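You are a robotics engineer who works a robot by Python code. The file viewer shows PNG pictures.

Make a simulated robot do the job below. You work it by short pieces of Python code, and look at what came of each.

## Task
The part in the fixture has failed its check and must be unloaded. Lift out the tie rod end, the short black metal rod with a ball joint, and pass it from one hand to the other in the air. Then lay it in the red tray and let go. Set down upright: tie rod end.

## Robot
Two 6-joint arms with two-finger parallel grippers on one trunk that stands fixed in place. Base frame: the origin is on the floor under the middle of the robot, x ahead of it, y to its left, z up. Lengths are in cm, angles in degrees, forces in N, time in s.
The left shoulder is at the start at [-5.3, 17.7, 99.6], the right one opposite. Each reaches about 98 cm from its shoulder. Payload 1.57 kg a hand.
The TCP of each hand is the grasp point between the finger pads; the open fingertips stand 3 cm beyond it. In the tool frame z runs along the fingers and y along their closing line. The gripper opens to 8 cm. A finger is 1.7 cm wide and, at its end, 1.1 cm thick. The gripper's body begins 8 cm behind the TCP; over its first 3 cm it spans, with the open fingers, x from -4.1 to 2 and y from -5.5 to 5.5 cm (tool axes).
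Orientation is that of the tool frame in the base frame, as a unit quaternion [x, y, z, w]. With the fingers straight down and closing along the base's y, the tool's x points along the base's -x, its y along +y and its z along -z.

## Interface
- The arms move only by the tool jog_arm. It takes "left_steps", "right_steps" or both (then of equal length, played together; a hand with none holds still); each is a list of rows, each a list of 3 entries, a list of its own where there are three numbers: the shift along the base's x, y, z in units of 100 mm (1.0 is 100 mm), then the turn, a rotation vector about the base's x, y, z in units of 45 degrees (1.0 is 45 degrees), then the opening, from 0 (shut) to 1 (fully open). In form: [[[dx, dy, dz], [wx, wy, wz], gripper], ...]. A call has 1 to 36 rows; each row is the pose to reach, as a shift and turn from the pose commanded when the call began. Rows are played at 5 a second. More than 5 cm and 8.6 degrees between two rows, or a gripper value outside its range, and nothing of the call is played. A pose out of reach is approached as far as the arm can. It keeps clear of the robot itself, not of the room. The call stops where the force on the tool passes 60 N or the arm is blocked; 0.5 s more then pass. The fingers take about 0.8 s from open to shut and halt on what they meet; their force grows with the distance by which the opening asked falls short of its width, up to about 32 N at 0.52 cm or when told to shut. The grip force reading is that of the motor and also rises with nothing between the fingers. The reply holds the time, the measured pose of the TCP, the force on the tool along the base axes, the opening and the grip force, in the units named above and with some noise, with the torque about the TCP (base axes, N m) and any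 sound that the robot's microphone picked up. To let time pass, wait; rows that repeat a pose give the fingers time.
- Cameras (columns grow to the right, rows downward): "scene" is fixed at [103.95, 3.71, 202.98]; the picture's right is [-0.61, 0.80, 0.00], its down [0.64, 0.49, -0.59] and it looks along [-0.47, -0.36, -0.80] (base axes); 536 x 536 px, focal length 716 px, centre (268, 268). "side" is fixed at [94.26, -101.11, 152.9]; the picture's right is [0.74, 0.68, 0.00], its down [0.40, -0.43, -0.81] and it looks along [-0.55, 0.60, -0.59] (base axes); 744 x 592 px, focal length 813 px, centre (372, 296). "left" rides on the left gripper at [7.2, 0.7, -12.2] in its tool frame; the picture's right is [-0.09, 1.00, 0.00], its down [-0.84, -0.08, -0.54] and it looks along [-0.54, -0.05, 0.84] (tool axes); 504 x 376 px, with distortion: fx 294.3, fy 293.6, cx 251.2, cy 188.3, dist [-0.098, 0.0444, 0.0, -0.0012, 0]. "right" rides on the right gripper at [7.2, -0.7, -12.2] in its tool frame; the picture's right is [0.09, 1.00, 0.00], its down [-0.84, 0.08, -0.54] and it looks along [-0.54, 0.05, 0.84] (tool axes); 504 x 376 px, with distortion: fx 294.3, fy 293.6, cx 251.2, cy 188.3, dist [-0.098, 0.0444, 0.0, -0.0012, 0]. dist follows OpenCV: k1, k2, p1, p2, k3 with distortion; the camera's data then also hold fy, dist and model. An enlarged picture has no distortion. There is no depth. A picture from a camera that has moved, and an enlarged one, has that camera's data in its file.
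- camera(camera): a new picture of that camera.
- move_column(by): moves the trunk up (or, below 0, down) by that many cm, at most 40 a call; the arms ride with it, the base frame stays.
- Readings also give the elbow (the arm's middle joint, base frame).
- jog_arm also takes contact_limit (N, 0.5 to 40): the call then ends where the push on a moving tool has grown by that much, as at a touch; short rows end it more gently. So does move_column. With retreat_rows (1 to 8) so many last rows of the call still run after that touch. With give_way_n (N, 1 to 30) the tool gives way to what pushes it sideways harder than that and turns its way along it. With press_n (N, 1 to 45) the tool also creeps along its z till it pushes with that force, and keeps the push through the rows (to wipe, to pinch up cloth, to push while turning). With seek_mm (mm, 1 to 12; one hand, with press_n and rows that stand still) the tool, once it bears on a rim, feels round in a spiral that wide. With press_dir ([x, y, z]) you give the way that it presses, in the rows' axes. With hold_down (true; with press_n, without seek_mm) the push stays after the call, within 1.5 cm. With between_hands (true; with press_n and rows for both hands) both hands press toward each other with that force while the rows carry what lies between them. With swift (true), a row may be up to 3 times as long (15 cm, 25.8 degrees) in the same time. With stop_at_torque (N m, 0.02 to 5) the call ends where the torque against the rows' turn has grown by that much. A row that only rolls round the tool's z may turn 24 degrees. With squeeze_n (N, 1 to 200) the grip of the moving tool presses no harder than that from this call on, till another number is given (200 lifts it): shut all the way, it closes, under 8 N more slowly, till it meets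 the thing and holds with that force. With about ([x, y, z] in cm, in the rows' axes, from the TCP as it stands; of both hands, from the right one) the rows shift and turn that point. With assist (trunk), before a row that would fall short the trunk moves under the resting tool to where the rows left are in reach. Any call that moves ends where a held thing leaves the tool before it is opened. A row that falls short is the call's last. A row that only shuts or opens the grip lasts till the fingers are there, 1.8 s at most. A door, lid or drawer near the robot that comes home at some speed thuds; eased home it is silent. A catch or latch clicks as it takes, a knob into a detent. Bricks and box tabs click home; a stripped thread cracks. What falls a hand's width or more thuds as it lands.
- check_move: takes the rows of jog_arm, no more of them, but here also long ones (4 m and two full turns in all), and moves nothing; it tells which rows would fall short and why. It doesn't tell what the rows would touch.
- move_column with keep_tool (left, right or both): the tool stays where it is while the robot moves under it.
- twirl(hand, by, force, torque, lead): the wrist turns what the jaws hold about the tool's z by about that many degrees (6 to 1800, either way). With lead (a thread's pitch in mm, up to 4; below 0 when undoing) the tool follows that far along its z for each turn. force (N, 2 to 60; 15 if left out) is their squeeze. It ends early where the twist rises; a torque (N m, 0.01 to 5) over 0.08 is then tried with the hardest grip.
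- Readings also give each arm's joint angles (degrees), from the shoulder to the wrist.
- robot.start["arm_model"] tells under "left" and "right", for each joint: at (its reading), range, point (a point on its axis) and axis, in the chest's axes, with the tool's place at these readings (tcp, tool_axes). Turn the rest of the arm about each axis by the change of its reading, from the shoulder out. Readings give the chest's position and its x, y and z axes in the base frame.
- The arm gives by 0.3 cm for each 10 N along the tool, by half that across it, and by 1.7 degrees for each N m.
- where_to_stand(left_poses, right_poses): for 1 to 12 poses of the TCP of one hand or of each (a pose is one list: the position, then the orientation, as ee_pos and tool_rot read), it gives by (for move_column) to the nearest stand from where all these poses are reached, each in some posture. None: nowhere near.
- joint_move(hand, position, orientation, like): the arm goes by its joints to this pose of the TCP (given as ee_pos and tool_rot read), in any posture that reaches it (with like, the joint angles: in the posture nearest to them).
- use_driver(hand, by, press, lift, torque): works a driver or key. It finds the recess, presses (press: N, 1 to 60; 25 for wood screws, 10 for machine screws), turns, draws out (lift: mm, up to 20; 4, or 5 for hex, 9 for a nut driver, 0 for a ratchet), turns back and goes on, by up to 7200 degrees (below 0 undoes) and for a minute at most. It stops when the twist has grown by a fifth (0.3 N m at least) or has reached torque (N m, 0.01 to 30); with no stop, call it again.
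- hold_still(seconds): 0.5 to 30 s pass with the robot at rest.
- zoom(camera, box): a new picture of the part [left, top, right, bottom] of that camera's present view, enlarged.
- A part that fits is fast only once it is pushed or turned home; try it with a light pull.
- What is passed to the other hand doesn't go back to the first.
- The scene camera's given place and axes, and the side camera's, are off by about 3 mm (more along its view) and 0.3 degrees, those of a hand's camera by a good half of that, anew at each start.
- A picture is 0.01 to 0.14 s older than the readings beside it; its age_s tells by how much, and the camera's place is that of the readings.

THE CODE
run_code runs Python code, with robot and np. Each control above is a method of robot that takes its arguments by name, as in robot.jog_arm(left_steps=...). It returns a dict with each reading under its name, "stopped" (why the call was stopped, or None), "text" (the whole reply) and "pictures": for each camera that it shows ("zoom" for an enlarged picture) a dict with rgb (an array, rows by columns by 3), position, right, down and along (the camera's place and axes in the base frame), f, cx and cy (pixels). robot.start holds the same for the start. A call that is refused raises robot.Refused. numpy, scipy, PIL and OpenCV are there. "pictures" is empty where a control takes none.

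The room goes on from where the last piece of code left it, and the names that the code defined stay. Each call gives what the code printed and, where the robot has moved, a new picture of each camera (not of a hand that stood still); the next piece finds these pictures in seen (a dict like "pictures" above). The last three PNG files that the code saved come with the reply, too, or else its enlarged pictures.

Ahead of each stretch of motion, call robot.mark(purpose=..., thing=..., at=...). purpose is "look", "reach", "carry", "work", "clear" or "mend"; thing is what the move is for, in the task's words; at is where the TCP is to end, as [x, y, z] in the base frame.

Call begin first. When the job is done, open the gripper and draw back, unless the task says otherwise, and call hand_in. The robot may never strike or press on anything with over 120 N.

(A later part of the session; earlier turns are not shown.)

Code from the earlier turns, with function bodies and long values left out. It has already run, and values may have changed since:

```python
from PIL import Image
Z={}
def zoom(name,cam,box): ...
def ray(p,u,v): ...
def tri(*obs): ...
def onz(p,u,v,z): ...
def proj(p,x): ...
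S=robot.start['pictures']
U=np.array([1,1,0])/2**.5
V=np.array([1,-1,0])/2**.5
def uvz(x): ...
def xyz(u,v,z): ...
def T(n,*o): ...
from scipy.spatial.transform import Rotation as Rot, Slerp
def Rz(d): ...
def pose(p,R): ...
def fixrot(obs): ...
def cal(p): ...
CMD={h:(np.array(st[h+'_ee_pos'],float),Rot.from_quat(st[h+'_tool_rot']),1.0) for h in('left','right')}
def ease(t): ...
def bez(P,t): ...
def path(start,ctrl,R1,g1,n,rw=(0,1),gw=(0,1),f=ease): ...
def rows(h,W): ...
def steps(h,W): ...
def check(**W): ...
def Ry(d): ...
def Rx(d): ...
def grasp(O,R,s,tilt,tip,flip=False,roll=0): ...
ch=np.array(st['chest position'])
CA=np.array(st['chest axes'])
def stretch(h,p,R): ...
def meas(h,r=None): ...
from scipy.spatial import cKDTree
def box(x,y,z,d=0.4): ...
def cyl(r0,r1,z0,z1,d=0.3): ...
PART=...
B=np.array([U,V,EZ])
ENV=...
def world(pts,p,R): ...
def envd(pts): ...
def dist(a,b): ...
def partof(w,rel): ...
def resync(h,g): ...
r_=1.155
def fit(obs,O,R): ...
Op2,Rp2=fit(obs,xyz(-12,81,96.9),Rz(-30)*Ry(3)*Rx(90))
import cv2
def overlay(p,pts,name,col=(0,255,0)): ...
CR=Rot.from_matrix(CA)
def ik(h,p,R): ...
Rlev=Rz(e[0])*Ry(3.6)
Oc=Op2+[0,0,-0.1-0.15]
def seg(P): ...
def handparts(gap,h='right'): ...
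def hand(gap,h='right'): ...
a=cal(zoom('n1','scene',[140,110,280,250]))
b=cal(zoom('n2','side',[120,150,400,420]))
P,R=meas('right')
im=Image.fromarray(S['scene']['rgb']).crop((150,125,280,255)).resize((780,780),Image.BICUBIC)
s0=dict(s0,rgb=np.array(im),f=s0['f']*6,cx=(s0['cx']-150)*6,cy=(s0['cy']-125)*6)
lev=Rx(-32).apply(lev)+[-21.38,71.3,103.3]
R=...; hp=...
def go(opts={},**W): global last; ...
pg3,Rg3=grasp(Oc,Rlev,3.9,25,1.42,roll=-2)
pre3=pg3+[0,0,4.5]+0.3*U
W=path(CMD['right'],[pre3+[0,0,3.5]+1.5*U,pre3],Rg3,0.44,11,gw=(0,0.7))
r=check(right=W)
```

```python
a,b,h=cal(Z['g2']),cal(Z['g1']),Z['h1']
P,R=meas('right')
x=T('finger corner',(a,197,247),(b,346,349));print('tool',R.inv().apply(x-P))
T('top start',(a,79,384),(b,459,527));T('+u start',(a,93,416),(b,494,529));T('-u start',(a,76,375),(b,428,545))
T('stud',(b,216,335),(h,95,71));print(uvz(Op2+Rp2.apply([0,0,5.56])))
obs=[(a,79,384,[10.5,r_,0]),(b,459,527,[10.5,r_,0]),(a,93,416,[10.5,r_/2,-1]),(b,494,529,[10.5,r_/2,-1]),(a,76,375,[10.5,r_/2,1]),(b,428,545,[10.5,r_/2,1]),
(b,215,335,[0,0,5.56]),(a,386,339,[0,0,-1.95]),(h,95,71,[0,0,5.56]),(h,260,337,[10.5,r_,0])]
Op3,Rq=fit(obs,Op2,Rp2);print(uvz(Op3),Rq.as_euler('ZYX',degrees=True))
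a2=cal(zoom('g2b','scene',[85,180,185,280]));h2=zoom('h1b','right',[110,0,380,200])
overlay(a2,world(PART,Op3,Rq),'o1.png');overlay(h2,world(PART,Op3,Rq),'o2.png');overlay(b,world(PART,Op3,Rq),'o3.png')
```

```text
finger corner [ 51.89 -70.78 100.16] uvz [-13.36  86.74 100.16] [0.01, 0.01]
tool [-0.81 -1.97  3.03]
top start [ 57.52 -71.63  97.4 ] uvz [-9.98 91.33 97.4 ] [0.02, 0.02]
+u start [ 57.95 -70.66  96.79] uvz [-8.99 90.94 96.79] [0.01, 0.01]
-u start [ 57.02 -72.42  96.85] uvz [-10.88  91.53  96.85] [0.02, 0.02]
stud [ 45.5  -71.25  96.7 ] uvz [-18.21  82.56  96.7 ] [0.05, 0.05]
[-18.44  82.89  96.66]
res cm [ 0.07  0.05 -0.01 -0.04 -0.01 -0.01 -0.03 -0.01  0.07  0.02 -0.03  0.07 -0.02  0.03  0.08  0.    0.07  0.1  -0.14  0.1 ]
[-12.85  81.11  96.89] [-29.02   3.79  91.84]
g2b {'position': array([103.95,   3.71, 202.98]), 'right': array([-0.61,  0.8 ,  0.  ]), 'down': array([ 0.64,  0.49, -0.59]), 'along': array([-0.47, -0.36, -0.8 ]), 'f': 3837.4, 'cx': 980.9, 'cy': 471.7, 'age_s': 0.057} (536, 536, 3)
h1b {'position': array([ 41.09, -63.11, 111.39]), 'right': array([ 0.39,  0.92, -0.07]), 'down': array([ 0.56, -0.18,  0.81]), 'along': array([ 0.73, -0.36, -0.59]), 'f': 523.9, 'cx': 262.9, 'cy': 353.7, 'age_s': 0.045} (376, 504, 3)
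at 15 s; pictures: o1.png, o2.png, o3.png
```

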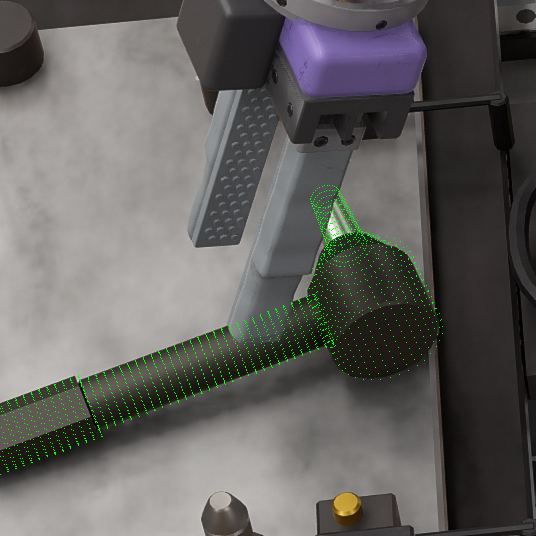

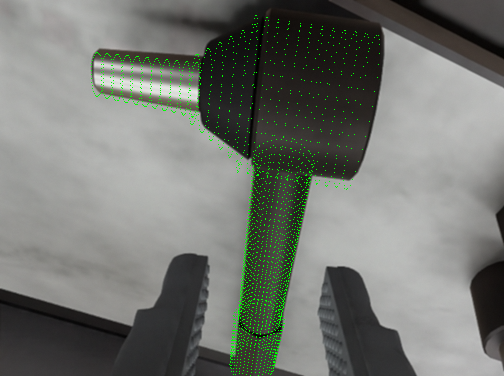

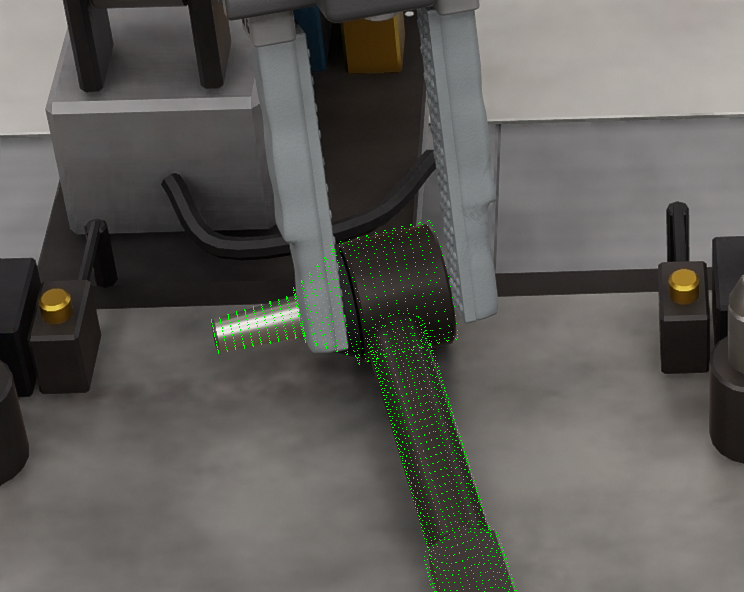

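```python
Oc=xyz(-12.82,81.05,96.93);Rlev=Rz(-29)*Ry(3.6)
pg3,Rg3=grasp(Oc,Rlev,3.95,25,1.36,roll=-2)
print(world(hand(3.5),pg3,Rg3)[:,2].min(),envd(world(hand(3.5),pg3,Rg3))['clamp'])
robot.mark(purpose='mend',thing='tie rod end',at=[float(x) for x in pg3])
r=go(dict(contact_limit=6),right=path(CMD['right'],[pg3],Rg3,0.44,7))
if not r['stopped'] and np.linalg.norm(meas('right')[0]-pg3)<0.4:
    go(right=[(pg3,Rg3,0.0)])
zoom('g1','side',[175,360,355,560]);zoom('g2','scene',[70,185,180,295]);zoom('h1','right',[100,20,400,240])
```

```text
95.00729674522997 2.0
right err uvz [-0.12 -0.14 -0.06] rot [-0.19 -0.26  0.4 ]
t: 17.1
left_ee_pos: [41.34, -8.5, 113.85]
left_tool_rot: [0.052, 0.999, 0.003, 0.005]
left_contact_force: [-0.3, 0.3, 0.0]
left_wrist_torque: [-0.01, 0.01, 0.0]
left_finger_gap: 8.02
left_finger_force: 0.1
left_joint angles: [-32.7, 14.0, 0.0, 73.4, -4.9, 82.8, 27.0]
right_ee_pos: [51.01, -67.94, 98.15]
right_tool_rot: [0.238, 0.953, -0.065, 0.176]
right_contact_force: [-0.1, -0.7, 0.0]
right_wrist_torque: [-0.02, -0.01, -0.01]
right_finger_gap: 3.49
right_finger_force: 0.1
right_joint angles: [44.5, 43.2, 0.0, 88.6, 9.9, 63.0, -17.8]
right err uvz [-0.09 -0.15 -0.04] rot [ 0.19 -0.26 -0.04]
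t: 17.6
left_ee_pos: [41.34, -8.48, 113.85]
left_tool_rot: [0.052, 0.999, 0.003, 0.005]
left_contact_force: [0.1, 0.2, -0.5]
left_mean force: [0.0, -0.19, 0.04]
left_wrist_torque: [-0.01, 0.0, 0.0]
left_finger_gap: 8.02
left_finger_force: 0.1
left_joint angles: [-32.7, 14.0, 0.0, 73.4, -4.9, 82.8, 27.0]
right_ee_pos: [51.02, -67.91, 98.17]
right_tool_rot: [0.242, 0.953, -0.064, 0.173]
right_contact_force: [1.4, -0.3, 0.3]
right_mean force: [0.2, -0.13, 0.0]
right_wrist_torque: [0.04, 0.07, 0.0]
right_finger_gap: 1.85
right_finger_force: 32.3
right_joint angles: [44.5, 43.5, 0.0, 88.2, 9.8, 63.4, -17.4]
g1 {'position': array([  94.26, -101.11,  152.9 ]), 'right': array([0.74, 0.68, 0.  ]), 'down': array([ 0.4 , -0.43, -0.81]), 'along': array([-0.55,  0.6 , -0.59]), 'f': 2407.2, 'cx': 688.7, 'cy': -189.4, 'age_s': 0.098} (592, 744, 3)
g2 {'position': array([103.95,   3.71, 202.98]), 'right': array([-0.61,  0.8 ,  0.  ]), 'down': array([ 0.64,  0.49, -0.59]), 'along': array([-0.47, -0.36, -0.8 ]), 'f': 3488.5, 'cx': 964.8, 'cy': 404.4, 'age_s': 0.097} (536, 536, 3)
h1 {'position': array([ 41.06, -62.81, 107.14]), 'right': array([ 0.41,  0.91, -0.07]), 'down': array([ 0.56, -0.19,  0.8 ]), 'along': array([ 0.72, -0.37, -0.59]), 'f': 472.3, 'cx': 253.2, 'cy': 287.2, 'age_s': 0.018} (376, 504, 3)
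at 18 s; pictures: scene, right, side, g1.png, g2.png, h1.png
```

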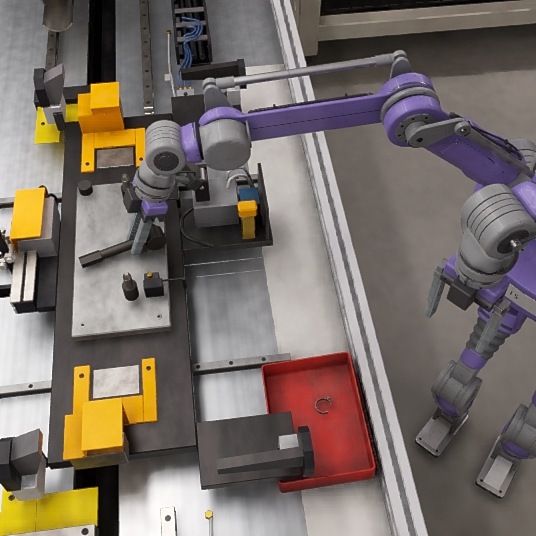

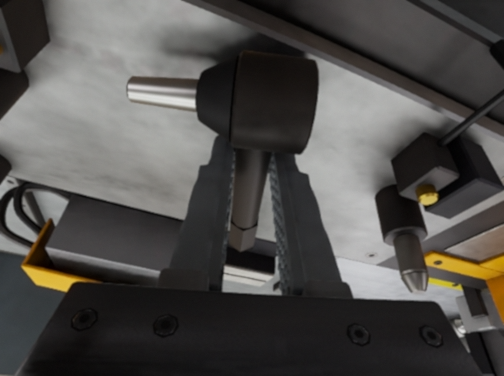

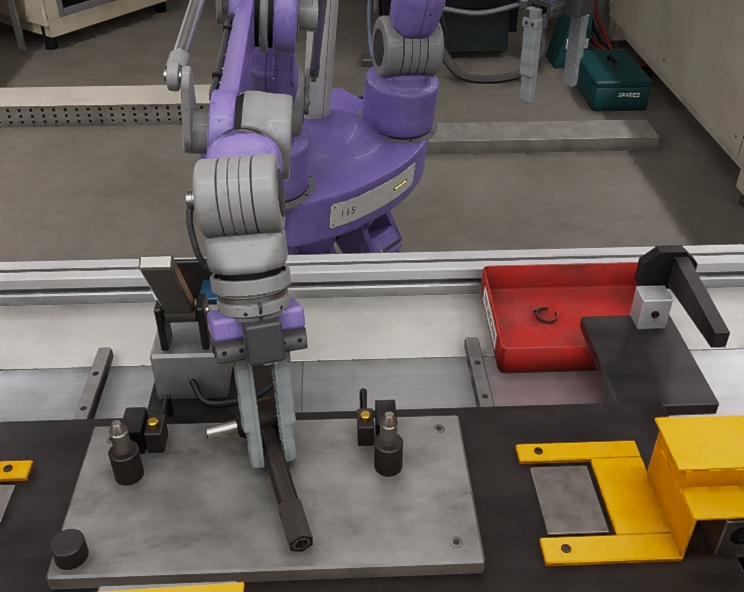

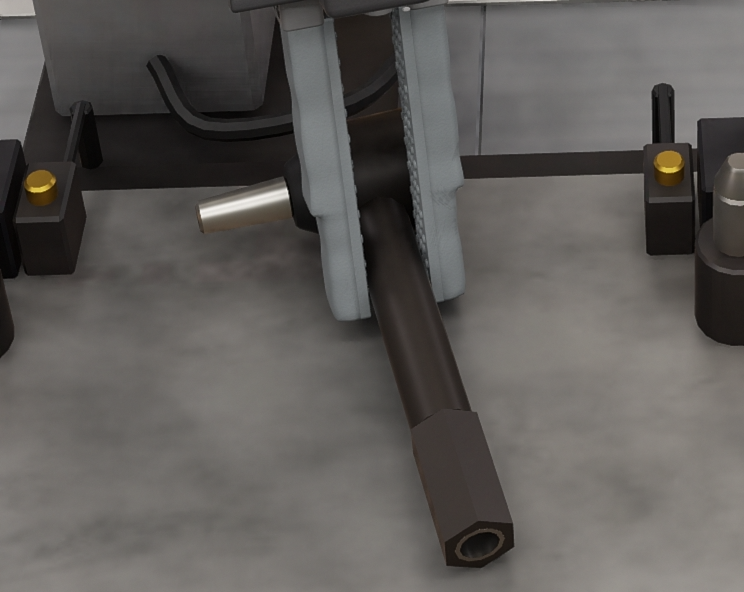

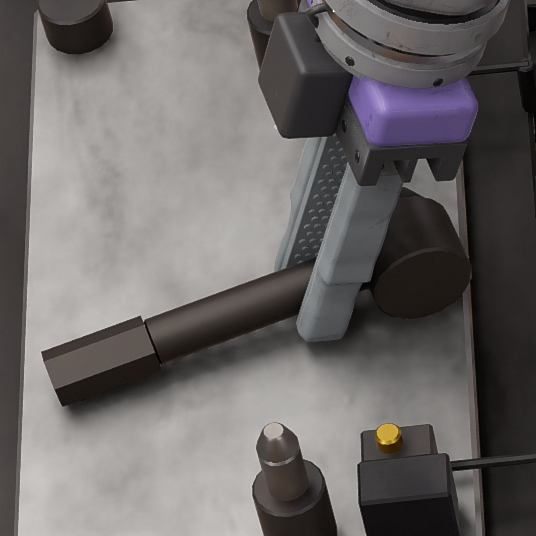

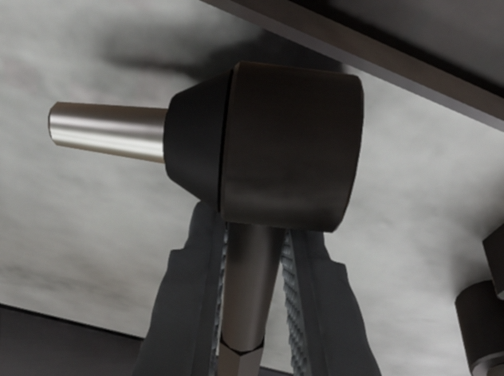

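```python
a,b,h=cal(Z['g2']),cal(Z['g1']),Z['h1']
obs=[(a,145,323,[10.5,r_,0]),(b,444,409,[10.5,r_,0]),(a,45,359,[14.5,r_,0]),(b,478,521,[14.5,r_,0]),(a,158,351,[10.5,r_/2,-1]),(b,478,411,[10.5,r_/2,-1]),(a,56,388,[14.5,r_/2,-1]),(b,512,523,[14.5,r_/2,-1]),
(b,412,427,[10.5,r_/2,1]),(b,445,541,[14.5,r_/2,1]),(b,200,218,[0,0,5.56]),(a,423,277,[0,0,-1.95]),(h,51,122,[0,0,5.56]),(h,241,354,[10.5,r_,0])]
Op4,Rq4=fit(obs,Op3,Rq);print(uvz(Op4),Rq4.as_euler('ZYX',degrees=True))
P,R=meas('right');inR=(R.inv().apply(Op4-P),R.inv()*Rq4);print(inR[0],inR[1].as_matrix())
H0=Z['h1']['rgb']
def armpts(h,p,R):
    Pts=ik(h,p,R)[2];return seg(Pts[1:])
def clear(W,h='right',rel=None):
    m={}
    for w in W:
        A=world(hand(max(1.85,w[2]*8),h),*w[:2])
        if rel: A=np.vstack([A,world(PART,*partof(w,rel))])
        for k,v in envd(A).items(): m[k]=min(m.get(k,99),v)
        m['arm']=min(m.get('arm',99),min(envd(armpts(h,*w[:2])).values())-6.5)
    return m
up=xyz(-7.5,80,106);Rup=Rz(3)*Rg3
W=path(CMD['right'],[pg3+[0,0,4.5],up+[0,0,-1]-1.5*U+1.5*V,up],Rup,0.0,12)
print(steps('right',W),clear(W,rel=inR),max(ik('right',*w[:2])[1] for w in W))
r=check(right=W)
if 'every row' in r['text']:
    robot.mark(purpose='mend',thing='tie rod end',at=[float(x) for x in up])
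    go(right=W)
    h=zoom('h1','right',[100,20,400,240])
    g0=cv2.cvtColor(H0,cv2.COLOR_RGB2GRAY);g1=cv2.cvtColor(h['rgb'],cv2.COLOR_RGB2GRAY)
    Image.fromarray(np.dstack([g0,g1,g1])).resize((1008,752)).save('cmp.png')
```

```text
res cm [ 0.03  0.03 -0.08 -0.07  0.03  0.11 -0.04 -0.02 -0.06 -0.   -0.05 -0.08  0.03  0.05  0.03 -0.06 -0.05  0.05 -0.03  0.06 -0.09  0.02  0.06  0.06
  0.15  0.12 -0.1   0.08]
[-12.93  81.14  97.06] [-28.73   4.35  93.63]
[ 3.31 -0.08 -0.09] [[-0.9  -0.43  0.04]
 [ 0.01 -0.1  -0.99]
 [ 0.43 -0.9   0.09]]
(np.float64(1.4026642207636824), np.float64(0.388228567653781)) {'disc': 40.0, 'bracket': 31.9, 'cube': 39.7, 'clip': 37.8, 'pin': 3.1, 'walls': 26.8, 'clamp': 2.1, 'rail': 27.1, 'sensors': 4.0, 'table': 1.6, 'arm': 1.6999999999999993} 61.764734611632
every row is in reach
right err uvz [ 0.   -0.13 -0.02] rot [ 0.21 -0.29 -0.41]
t: 20.3
left_ee_pos: [41.35, -8.52, 113.84]
left_tool_rot: [0.052, 0.999, 0.003, 0.005]
left_contact_force: [0.0, 0.3, 0.1]
left_wrist_torque: [0.03, 0.0, 0.01]
left_finger_gap: 8.02
left_finger_force: 0.2
left_joint angles: [-32.7, 14.0, 0.0, 73.4, -4.9, 82.8, 27.0]
right_ee_pos: [51.18, -61.78, 105.98]
right_tool_rot: [0.22, 0.958, -0.06, 0.174]
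right_contact_force: [0.1, 0.4, -3.3]
right_wrist_torque: [0.0, -0.02, -0.04]
right_finger_gap: 1.84
right_finger_force: 31.6
right_joint angles: [41.3, 34.2, 0.0, 80.6, 9.3, 63.1, -17.0]
h1 {'position': array([ 40.95, -57.28, 114.81]), 'right': array([ 0.36,  0.93, -0.07]), 'down': array([ 0.57, -0.16,  0.8 ]), 'along': array([ 0.74, -0.33, -0.59]), 'f': 472.3, 'cx': 253.2, 'cy': 287.2, 'age_s': 0.034} (376, 504, 3)
at 20 s; pictures: scene, right, side, h1.png, cmp.png
```

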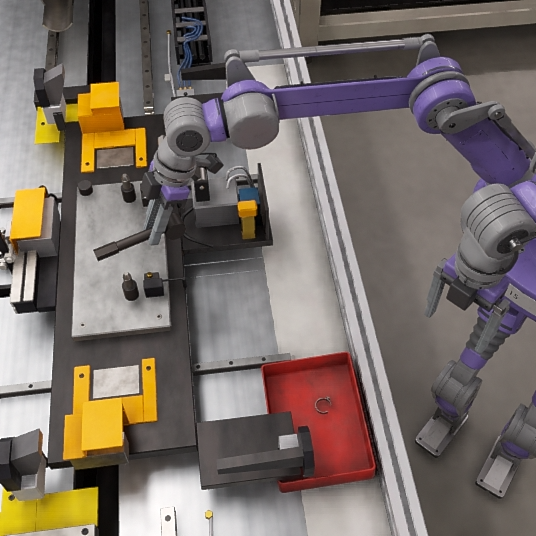

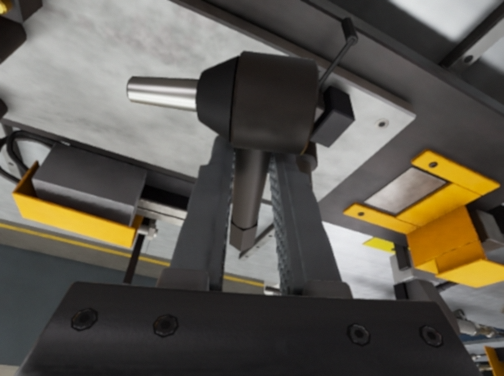

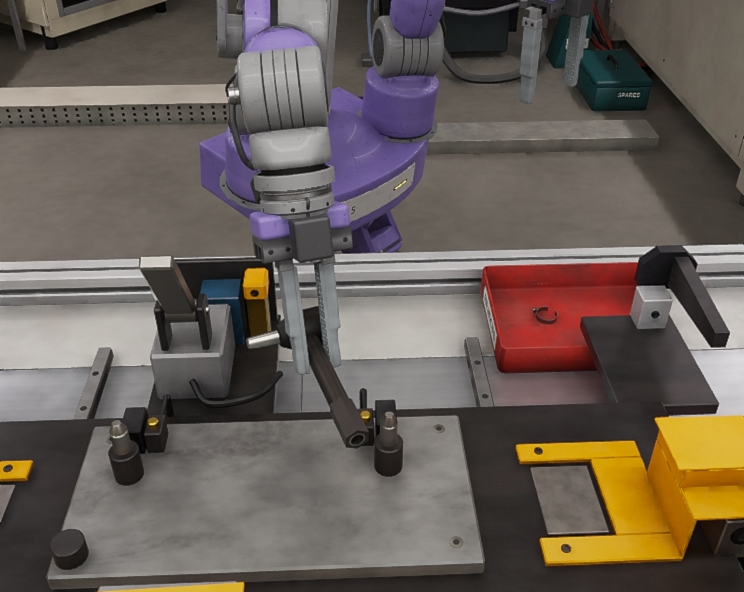

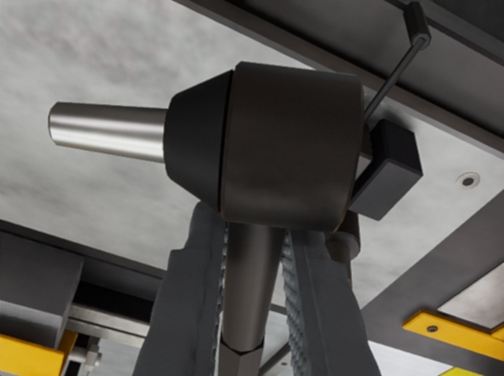

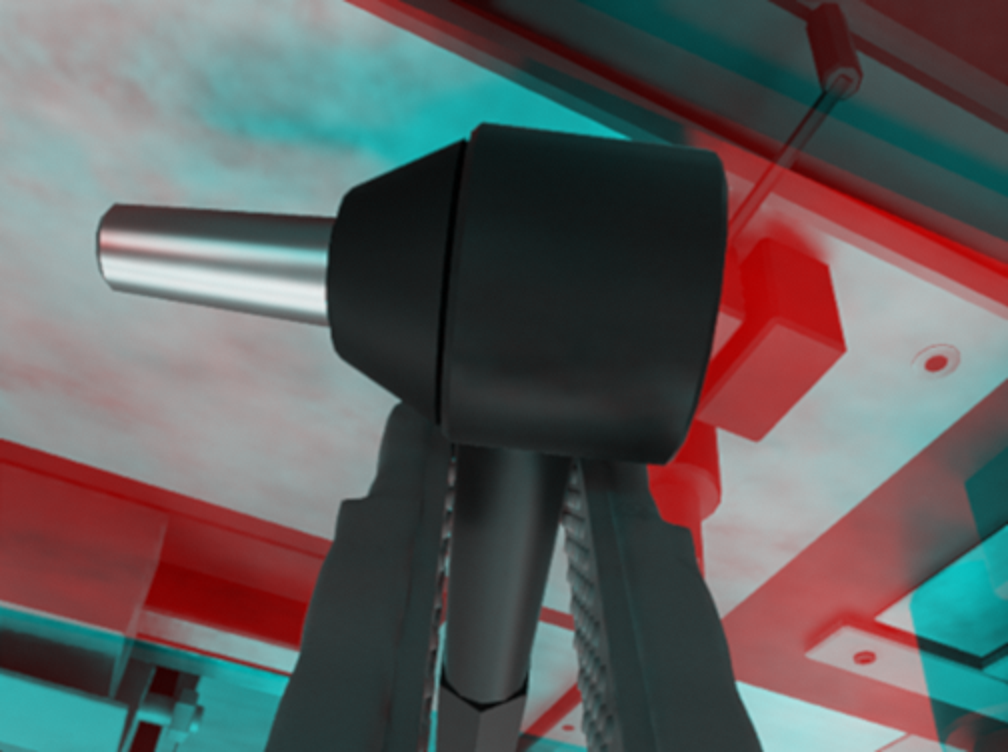

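```python
S1,TL,RO,TIP=7.0,0,-4,1.25
def plan(u,v,z,ps,ph,ro,N=30,rw=(0.05,1),verbose=False):
    Oh=xyz(u,v,z);Rh=Rz(ps)*Ry(ph)*Rx(ro)
    Rr=Rh*inR[1].inv();pr=Oh-Rr.apply(inR[0]);pl,Rl=grasp(Oh,Rh,S1,TL,TIP,flip=True,roll=RO)
    plpre=pl-4.5*Rl.apply([0,0,1])+Rh.apply([1.5,0,0])
    WR=path(CMD['right'],[xyz(1,69,107),pr+xyz(-3,3,1.5),pr],Rr,0.0,N,rw=rw)
    WL=path(CMD['left'],[plpre+[0,0,6]-7*V+2*U,plpre+[0,0,4]-2*V+1*U,plpre],Rl,0.5,N,gw=(0.3,0.9))
    Q=np.array([ik('right',*w[:2])[0] for w in WR])
    dd=[dist(np.vstack([world(hand(1.85),*a[:2]),world(PART,*partof(a,inR))]),world(hand(b[2]*8,'left'),*b[:2])) for a,b in zip(WR,WL)]
    print((u,v,z,ps,ph,ro),np.round(steps('right',WR),1),'q',Q[-1],'q6min',Q[:,4].min().round(),'dq',np.abs(np.diff(Q,axis=0)).max(0),'back',ik('right',pr-8*Rr.apply([0,0,1]),Rr)[0])
    print('  ',clear(WR,rel=inR),'hands',min(dd),'left',min(clear(WL,'left').values()),ik('left',plpre,Rl)[:2],'grip',dist(world(hand(1.85),pr,Rr),world(hand(1.85,'left'),pl,Rl)))
    check(left=WL,right=WR)
    return Oh,Rh,pr,Rr,pl,Rl,WR,WL
for c in((11,56,103,78,20,0),(12,57,103,78,18,-4),(12,57,103.5,85,15,-3)):
    plan(*c)
```

```text
(11, 56, 103, 78, 20, 0) [2. 8.] q [ 28.88  10.06 145.33  96.42  43.   153.17] q6min 12.0 dq [  1.7    3.58   3.87  21.84   4.51 349.63] back [ 39.77   3.84 148.86  95.42  53.84 154.67]
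   {'disc': 9.1, 'bracket': 10.9, 'cube': 10.9, 'clip': 9.6, 'pin': 1.8, 'walls': 5.3, 'clamp': 7.2, 'rail': 4.5, 'sensors': 4.4, 'table': 9.1, 'arm': 4.1} hands 2.28 left 10.2 (array([-32.42,  31.73,  80.69,  13.65,  72.88, -72.38]), np.float64(60.07761263044325)) grip 1.07
right hand would fall short: row 22, 23, 24, 25, 26, 27, 28, 29, 30 (row 22: joint 6 at its end (1 is at the shoulder); short by 0.4 cm and 4.0 degrees; another posture of the arm reaches the last pose; with assist the robot looks for a place from which the rows are in reach)
(12, 57, 103, 78, 18, -4) [2.  8.1] q [ 28.21  15.03 147.82 102.37  44.29 148.86] q6min 9.0 dq [  1.78   3.55   4.22  28.41   4.79 346.73] back [ 38.51  11.32 154.17 100.6   54.38 151.56]
   {'disc': 7.9, 'bracket': 10.7, 'cube': 10.0, 'clip': 9.8, 'pin': 1.8, 'walls': 5.9, 'clamp': 7.2, 'rail': 3.6, 'sensors': 4.4, 'table': 9.1, 'arm': 2.4000000000000004} hands 2.31 left 10.1 (array([-33.19,  31.04,  80.53,  10.06,  69.55, -70.72]), np.float64(59.95186312980584)) grip 1.07
right hand would fall short: row 21, 22, 23, 24, 25, 26, 27, 28, 29, 30 (row 21: joint 6 at its end (1 is at the shoulder); short by 0.6 cm and 4.0 degrees; another posture of the arm reaches the last pose; with assist the robot looks for a place from which the rows are in reach)
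(12, 57, 103.5, 85, 15, -3) [2.  8.2] q [ 31.26  15.94 145.58 100.93  53.91 153.51] q6min 14.0 dq [  1.51   3.61   4.16  19.89   4.84 352.92] back [ 42.28  13.39 151.15  99.75  64.75 155.81]
   {'disc': 9.0, 'bracket': 12.5, 'cube': 11.7, 'clip': 11.4, 'pin': 1.9, 'walls': 6.9, 'clamp': 7.2, 'rail': 4.0, 'sensors': 4.4, 'table': 9.1, 'arm': 2.9000000000000004} hands 2.01 left 11.3 (array([-35.42,  29.9 ,  79.04,   5.08,  69.94, -60.64]), np.float64(60.03398249544873)) grip 1.07
right hand would fall short: row 21, 22, 23, 24, 25, 26, 27, 28, 29, 30 (row 21: joint 6 at its end (1 is at the shoulder); short by 0.6 cm and 4.0 degrees; another posture of the arm reaches the last pose; with assist the robot looks for a place from which the rows are in reach)
at 20 s; pictures: scene, side
```

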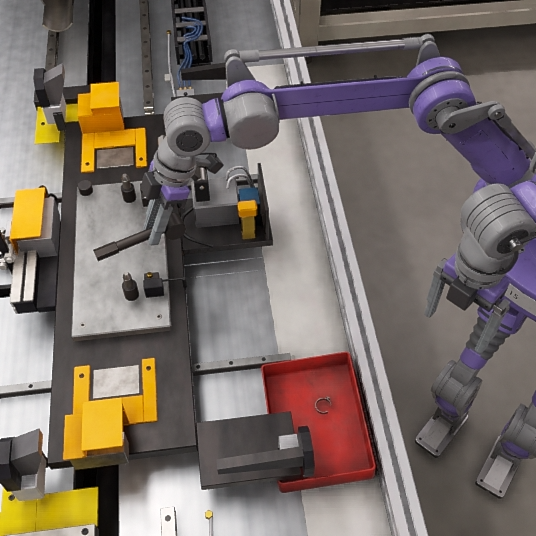

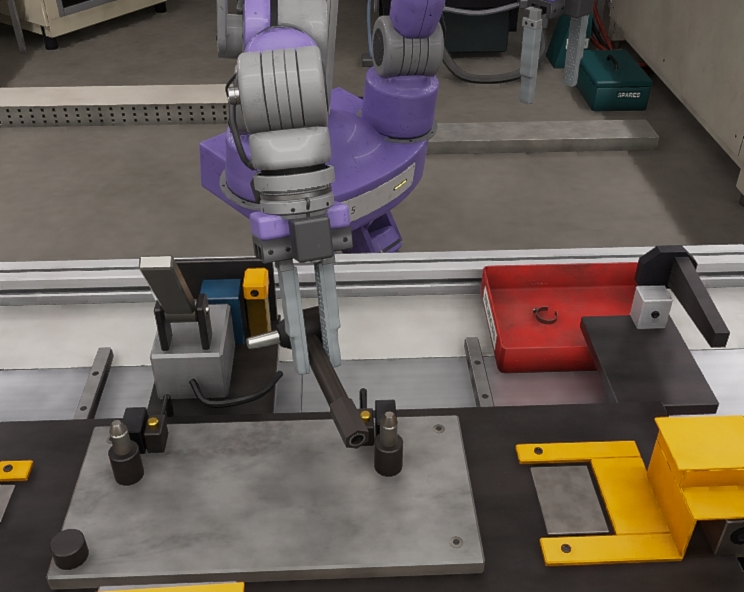

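```python
def wristR(p,q):
    a=-35.
    for _ in range(40):
        R=CR.inv()*Rz(a)*Rx(q[0])*Ry(q[1])*Rx(q[2])*Ry(90)
        w=CA@(p-22*R.apply([0,0,1])-ch)-[3,-17.66,0];a=0.5*a+0.5*np.degrees(np.arctan2(w[1],w[0]))
    return R
def plan(u,v,z,ps,ph,ro,N=28,show=False):
    Oh=xyz(u,v,z);Rh=Rz(ps)*Ry(ph)*Rx(ro)
    Rr=Rh*inR[1].inv();pr=Oh-Rr.apply(inR[0]);pl,Rl=grasp(Oh,Rh,S1,TL,TIP,flip=True,roll=RO)
    plpre=pl-4.5*Rl.apply([0,0,1])+Rh.apply([1.5,0,0])
    q0=ik('right',*CMD['right'][:2])[0][3:];q1=ik('right',pr,Rr)[0][3:];q1=np.array([q1[0]-180,-q1[1],(q1[2]+360)%360-180])
    WR=[]
    for i in range(1,N+1):
        t=ease(i/N);p=bez([CMD['right'][0],xyz(-2,69,107.5),pr+xyz(-4,3,1.5),pr],t);WR.append((p,wristR(p,q0+(q1-q0)*t),0.0))
    WL=path(CMD['left'],[plpre+[0,0,6]-7*V+2*U,plpre+[0,0,4]-2*V+1*U,plpre],Rl,0.5,N,gw=(0.3,0.9))
    dd=[dist(np.vstack([world(hand(1.85),*a[:2]),world(PART,*partof(a,inR))]),world(hand(b[2]*8,'left'),*b[:2])) for a,b in zip(WR,WL)]
    print((u,v,z,ps,ph,ro),np.round(steps('right',WR),1),np.round(steps('left',WL),1),'q',q1,'end err',np.degrees((WR[-1][1]*Rr.inv()).magnitude()),'back',ik('right',pr-8*Rr.apply([0,0,1]),Rr)[0])
    print('  ',clear(WR,rel=inR),'hands',min(dd),'arms',min(dist(armpts('right',*a[:2]),armpts('left',*b[:2])) for a,b in zip(WR,WL)),'left',min(clear(WL,'left').values()),ik('left',plpre,Rl)[:2])
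    if show: print(np.array([np.r_[uvz(w[0]),partof(w,inR)[1].as_euler('ZYX',degrees=True)] for w in WR[::3]]))
    r=check(left=WL,right=WR)
    return Oh,Rh,pr,Rr,pl,Rl,WR,WL,r
for c in((11,56,103,78,20,0),(10,55,103,73,18,0),(12,56,103.5,85,15,0)):
    plan(*c,N=30,show=True)
```

```text
(11, 56, 103, 78, 20, 0) [2.  8.1] [1.  5.1] q [-83.58 -43.   -26.83] end err 2.897623217030982e-14 back [ 39.77   3.84 148.86  95.42  53.84 154.67]
   {'disc': 9.6, 'bracket': 11.1, 'cube': 11.3, 'clip': 9.6, 'pin': 2.4, 'walls': 5.3, 'clamp': 6.9, 'rail': 4.4, 'sensors': 4.4, 'table': 9.2, 'arm': 3.3000000000000007} hands 2.26 arms 28.39 left 10.2 (array([-32.42,  31.73,  80.69,  13.65,  72.88, -72.38]), np.float64(60.07761263044325))
[[ -7.45  79.91 106.01 -25.56   3.9   93.51]
 [ -6.76  78.57 106.16 -23.44   0.96  88.76]
 [ -5.15  75.71 106.31 -17.29  -4.95  78.7 ]
 [ -2.6   71.62 106.18  -5.1  -11.95  63.75]
 [  0.71  66.86 105.61  13.12 -16.32  44.78]
 [  4.31  62.18 104.67  33.38 -14.32  25.18]
 [  7.6   58.29 103.61  50.36  -5.93  10.26]
 [ 10.12  55.6  102.71  62.69   4.86   2.28]
 [ 11.71  54.1  102.11  71.53  13.9   -0.2 ]
 [ 12.46  53.48 101.83  76.9   19.03  -0.14]]
every row is in reach
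(10, 55, 103, 73, 18, 0) [2.  7.8] [0.9 5.3] q [-80.92 -36.51 -26.97] end err 5.838722260529002e-14 back [ 37.62   0.95 151.26  97.38  46.9  155.29]
   {'disc': 10.2, 'bracket': 11.6, 'cube': 12.0, 'clip': 10.1, 'pin': 2.4, 'walls': 5.7, 'clamp': 6.9, 'rail': 4.7, 'sensors': 4.4, 'table': 9.1, 'arm': 4.0} hands 2.2 arms 28.13 left 10.5 (array([-33.35,  32.8 ,  79.  ,  12.18,  74.69, -75.95]), np.float64(60.7169222426314))
[[ -7.45  79.91 106.01 -25.56   3.91  93.52]
 [ -6.76  78.56 106.16 -23.48   1.2   88.94]
 [ -5.19  75.67 106.32 -17.56  -4.27  79.25]
 [ -2.72  71.49 106.2   -5.98 -10.79  64.95]
 [  0.45  66.56 105.65  11.28 -15.09  46.91]
 [  3.88  61.68 104.73  30.69 -13.76  28.06]
 [  7.02  57.61 103.69  47.25  -6.52  13.06]
 [  9.44  54.8  102.8   59.17   3.35   4.27]
 [ 10.98  53.24 102.21  67.32  11.97   0.74]
 [ 11.72  52.61 101.92  72.05  17.02   0.02]]
every row is in reach
(12, 56, 103.5, 85, 15, 0) [2.1 8.2] [0.9 4.7] q [-82.06 -52.2  -23.47] end err 6.79924932133925e-14 back [ 42.09   8.61 148.47  97.    63.49 158.27]
   {'disc': 9.9, 'bracket': 13.0, 'cube': 12.4, 'clip': 11.8, 'pin': 2.5, 'walls': 7.0, 'clamp': 6.9, 'rail': 3.9, 'sensors': 4.4, 'table': 9.2, 'arm': 2.6999999999999993} hands 2.0 arms 27.71 left 11.5 (array([-34.51,  30.56,  78.23,   6.9 ,  72.67, -62.09]), np.float64(60.37926555551416))
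[[ -7.45  79.91 106.01 -25.57   3.87  93.51]
 [ -6.76  78.56 106.17 -23.59   0.55  88.77]
 [ -5.12  75.69 106.35 -17.56  -6.25  78.74]
 [ -2.49  71.58 106.3   -5.11 -14.53  63.69]
 [  0.96  66.78 105.87  14.17 -20.18  44.08]
 [  4.74  62.05 105.1   36.13 -18.81  23.5 ]
 [  8.19  58.1  104.2   54.6  -10.37   8.26]
 [ 10.81  55.38 103.4   68.05   0.49   0.83]
 [ 12.44  53.87 102.85  77.82   9.3   -0.85]
 [ 13.21  53.24 102.57  83.78  14.11  -0.25]]
every row is in reach
at 20 s; pictures: scene, side
```

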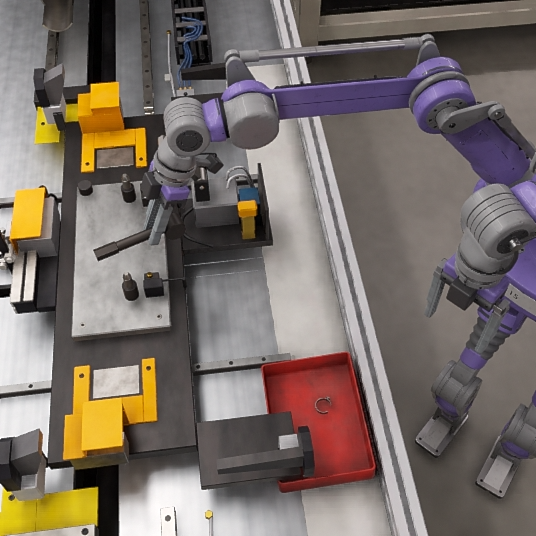

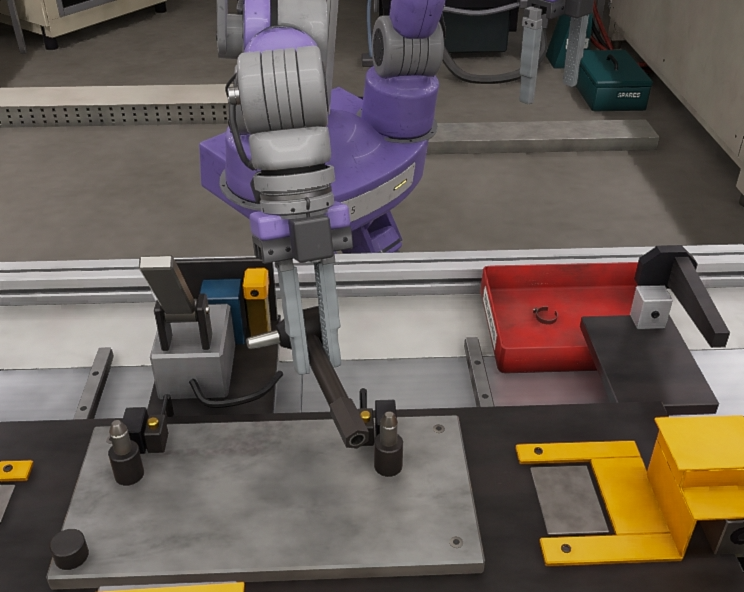

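```python
Oh,Rh,pr,Rr,pl,Rl,WR,WL,r=plan(10,55.5,103,73,17,0,N=30)
if 'every row' in r['text']:
    robot.mark(purpose='carry',thing='tie rod end',at=[float(x) for x in pr])
    go(left=WL,right=WR)
    def look(X,ws=(90,60)):
        for n,c,w in(('g1','side',ws[0]),('g2','scene',ws[1])):
            q=proj(cal(S[c]),X);zoom(n,c,[int(q[0]-w),int(q[1]-w),int(q[0]+w),int(q[1]+w)])
    look(Oh+Rh.apply([6,0,2]));zoom('h1','right',[100,20,400,240])
```

```text
(10, 55.5, 103, 73, 17, 0) [2.  7.8] [1.  5.3] q [-80.26 -36.87 -26.58] end err 3.6541791236813956e-14 back [ 37.73   2.15 151.68  97.96  47.1  155.8 ]
   {'disc': 10.0, 'bracket': 11.4, 'cube': 11.8, 'clip': 10.1, 'pin': 2.4, 'walls': 6.0, 'clamp': 6.9, 'rail': 4.6, 'sensors': 4.4, 'table': 9.1, 'arm': 3.6999999999999993} hands 2.15 arms 27.86 left 10.7 (array([-33.86,  34.29,  77.5 ,  11.05,  74.84, -75.25]), np.float64(61.37143348841979))
every row is in reach
left err uvz [-0.1  -0.04 -0.1 ] rot [ 0.1  -0.29 -0.18]
right err uvz [-0.04 -0.08 -0.05] rot [-0.06  0.25 -0.16]
t: 26.8
left_ee_pos: [48.71, -22.57, 106.38]
left_tool_rot: [0.792, 0.591, -0.101, 0.115]
left_contact_force: [-0.8, -0.4, 0.4]
left_wrist_torque: [0.01, 0.02, 0.0]
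left_finger_gap: 4.01
left_finger_force: 0.1
left_joint angles: [-33.9, 34.5, 0.0, 77.6, 11.3, 75.0, -75.3]
right_ee_pos: [45.78, -29.05, 101.87]
right_tool_rot: [0.61, -0.379, 0.527, -0.454]
right_contact_force: [-0.3, 0.7, -3.8]
right_wrist_torque: [0.01, 0.08, 0.0]
right_finger_gap: 1.84
right_finger_force: 31.9
right_joint angles: [27.3, 8.8, 0.0, 147.8, -79.8, -36.6, -26.8]
g1 {'position': array([  94.26, -101.11,  152.9 ]), 'right': array([0.74, 0.68, 0.  ]), 'down': array([ 0.4 , -0.43, -0.81]), 'along': array([-0.55,  0.6 , -0.59]), 'f': 2674.7, 'cx': -78.6, 'cy': 585.4, 'age_s': 0.107} (592, 744, 3)
g2 {'position': array([103.95,   3.71, 202.98]), 'right': array([-0.61,  0.8 ,  0.  ]), 'down': array([ 0.64,  0.49, -0.59]), 'along': array([-0.47, -0.36, -0.8 ]), 'f': 3197.8, 'cx': -8.9, 'cy': 4.5, 'age_s': 0.106} (536, 536, 3)
h1 {'position': array([ 34.75, -37.53, 105.13]), 'right': array([ 0.03, -0.39, -0.92]), 'down': array([-0.66,  0.68, -0.31]), 'along': array([ 0.75,  0.62, -0.24]), 'f': 472.3, 'cx': 253.2, 'cy': 287.2, 'age_s': 0.027} (376, 504, 3)
at 27 s; pictures: scene, right, left, side, g1.png, g2.png, h1.png
```

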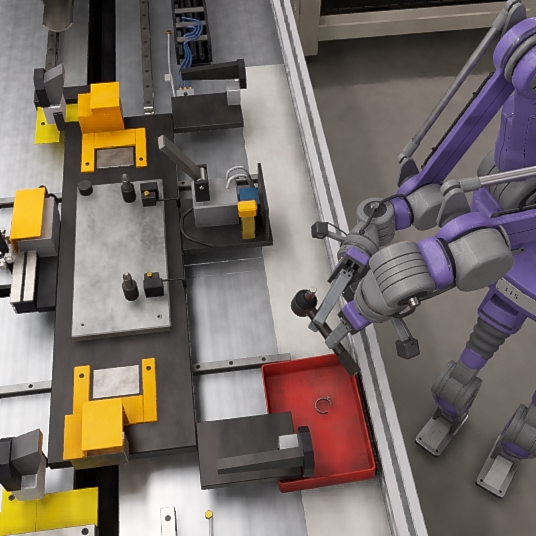

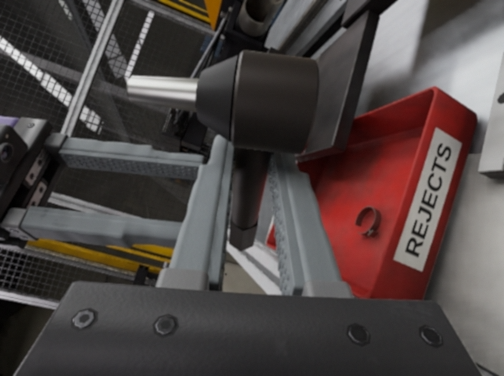

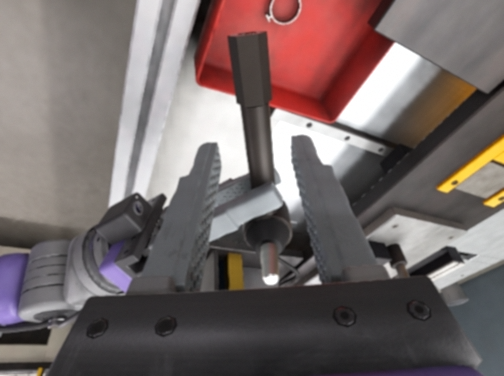

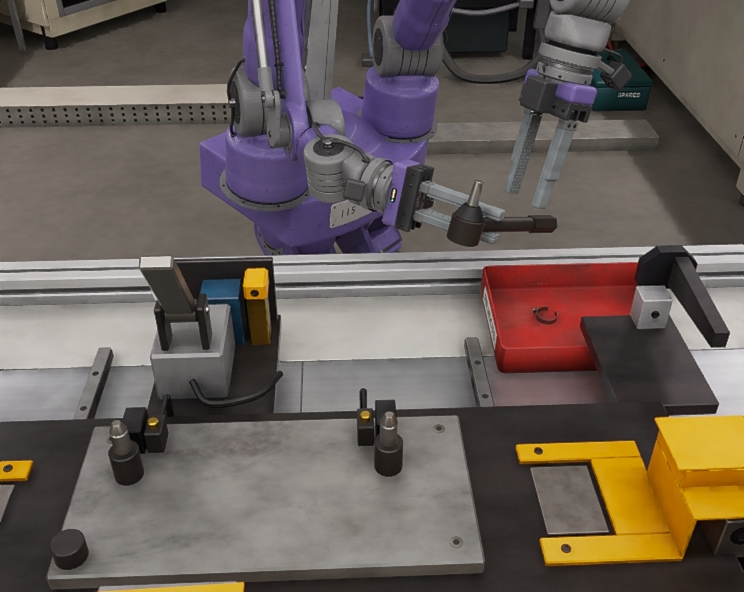

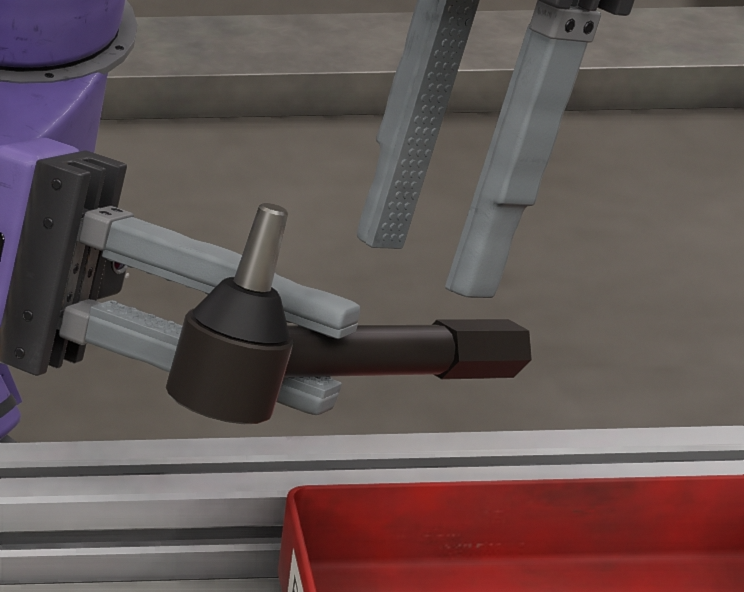

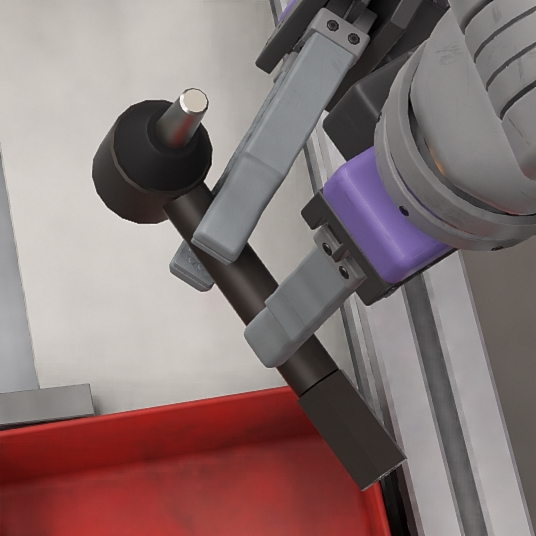

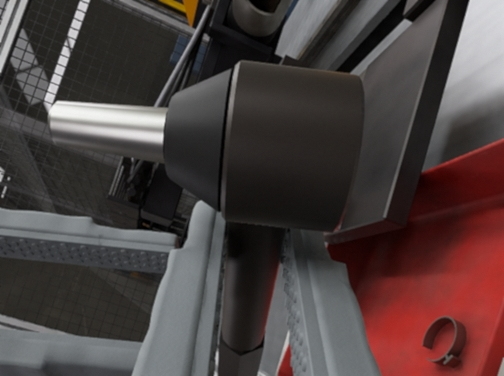

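```python
Om,Rm=partof(meas('right'),inR);Pl,Rlm=meas('left')
a,b=cal(Z['g2']),cal(Z['g1'])
x=T('stud',(a,194,100),(b,273,208));print('part frame',Rm.inv().apply(x-Om))
x=T('hex end',(a,374,482),(b,528,330));print('part frame',Rm.inv().apply(x-Om))
x=T('right finger corner',(a,232,262),(b,358,307));print('part frame',Rm.inv().apply(x-Om))
x=T('left finger outer tip',(a,257,349),(b,472,296));print('left tool',Rlm.inv().apply(x-Pl))
hl=zoom('l1','left',[130,20,390,300])
overlay(hl,world(PART[::3],Om,Rm),'o1.png')
F=world(handparts(4.0,'left')['fing'],Pl,Rlm)
overlay(b,np.vstack([world(PART[::2],Om,Rm),F]),'o2.png');overlay(a,np.vstack([world(PART[::2],Om,Rm),F]),'o3.png')
Image.open('o1.png').resize((1008,752)).save('o1.png')
```

```text
stud [ 46.71 -30.94 108.22] uvz [ 11.15  54.91 108.22] [0.04, 0.04]
part frame [-0.28 -0.13  5.43]
hex end [ 51.21 -19.13  99.76] uvz [22.68 49.74 99.76] [0.24, 0.24]
part frame [14.24 -0.92  0.97]
right finger corner [ 48.64 -27.48 103.36] uvz [ 14.96  53.82 103.36] [0.22, 0.22]
part frame [ 4.84 -0.94  1.89]
left finger outer tip [ 51.46 -24.5  103.74] uvz [ 19.06  53.71 103.74] [0.1, 0.1]
left tool [-0.21  3.    3.03]
l1 {'position': array([ 51.62, -12.52, 115.97]), 'right': array([ 0.93, -0.36,  0.09]), 'down': array([-0.3 , -0.58,  0.76]), 'along': array([-0.22, -0.73, -0.65]), 'f': 379.0, 'cx': 239.3, 'cy': 227.2, 'age_s': 0.02} (376, 504, 3)
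at 27 s; pictures: o2.png, o3.png, o1.png
```

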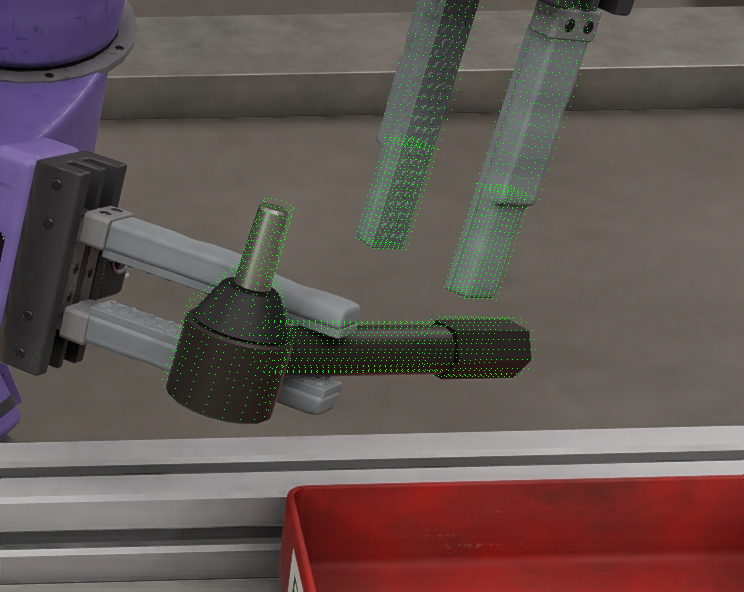

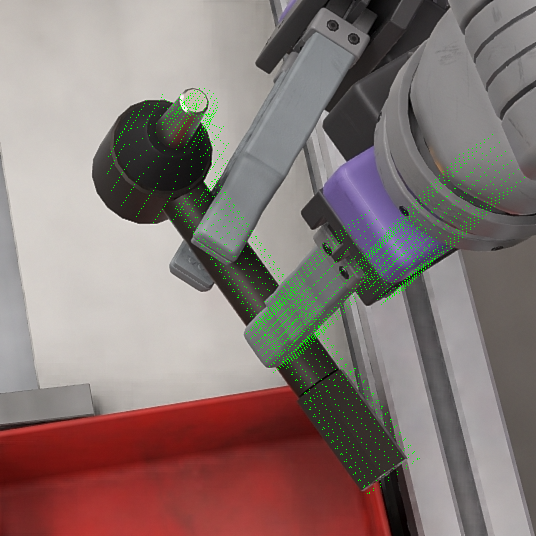

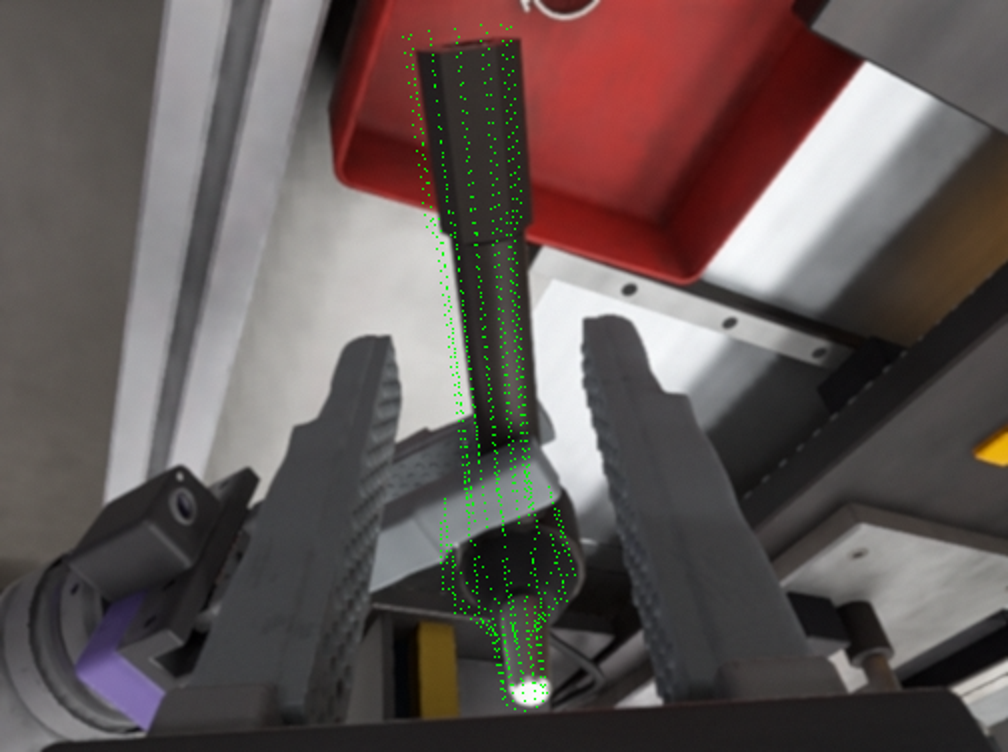

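```python
Om=Om+Rm.apply([-0.25,-0.2,-0.12])
P,R=meas('right');inR=(R.inv().apply(Om-P),R.inv()*Rm)
pl,Rl=grasp(Om,Rm,7.0,0,1.25,flip=True,roll=-4)
W=path(CMD['left'],[pl-2*Rl.apply([0,0,1])+Rm.apply([0.2,0,0]),pl],Rl,0.45,7)
print([dist(world(hand(1.85),P,R),world(hand(w[2]*8,'left'),*w[:2])) for w in W],dist(world(hand(1.85),P,R),world(hand(1.85,'left'),pl,Rl)))
r=check(left=W+[(pl,Rl,0.22)])
if 'every row' in r['text']:
    robot.mark(purpose='reach',thing='tie rod end',at=[float(x) for x in pl])
    r=go(dict(contact_limit=6),left=W)
    hl=zoom('l1','left',[130,0,390,280]);overlay(hl,world(PART[::3],Om,Rm),'o1.png');Image.open('o1.png').resize((1008,752)).save('o1.png')
    look(Om+Rm.apply([6,0,1]),(60,45))
```

```text
[2.88, 2.37, 1.94, 1.61, 1.41, 1.28, 1.25] 0.82
every row is in reach
left err uvz [-0.14 -0.01 -0.12] rot [ 0.21 -0.06 -0.04]
t: 29.3
left_ee_pos: [48.23, -25.64, 102.43]
left_tool_rot: [0.793, 0.591, -0.097, 0.114]
left_contact_force: [1.1, 0.5, 0.6]
left_wrist_torque: [0.0, 0.0, 0.01]
left_finger_gap: 3.7
left_finger_force: 0.0
left_joint angles: [-36.3, 36.9, 0.0, 83.3, 10.1, 74.4, -72.8]
right_ee_pos: [45.78, -29.06, 101.87]
right_tool_rot: [0.61, -0.379, 0.527, -0.454]
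right_contact_force: [-0.4, 0.2, -3.5]
right_wrist_torque: [0.01, 0.07, 0.02]
right_finger_gap: 1.84
right_finger_force: 31.7
right_joint angles: [27.3, 8.8, 0.0, 147.8, -79.8, -36.5, -26.9]
l1 {'position': array([ 50.99, -15.67, 112.11]), 'right': array([ 0.93, -0.36,  0.09]), 'down': array([-0.3 , -0.58,  0.75]), 'along': array([-0.21, -0.73, -0.65]), 'f': 378.0, 'cx': 239.3, 'cy': 254.6, 'age_s': 0.027} (376, 504, 3)
g1 {'position': array([  94.26, -101.11,  152.9 ]), 'right': array([0.74, 0.68, 0.  ]), 'down': array([ 0.4 , -0.43, -0.81]), 'along': array([-0.55,  0.6 , -0.59]), 'f': 4012.0, 'cx': -284.1, 'cy': 685.7, 'age_s': 0.114} (592, 744, 3)
g2 {'position': array([103.95,   3.71, 202.98]), 'right': array([-0.61,  0.8 ,  0.  ]), 'down': array([ 0.64,  0.49, -0.59]), 'along': array([-0.47, -0.36, -0.8 ]), 'f': 4263.7, 'cx': -83.4, 'cy': -89.3, 'age_s': 0.113} (536, 536, 3)
at 29 s; pictures: scene, left, side, o1.png, g1.png, g2.png
```

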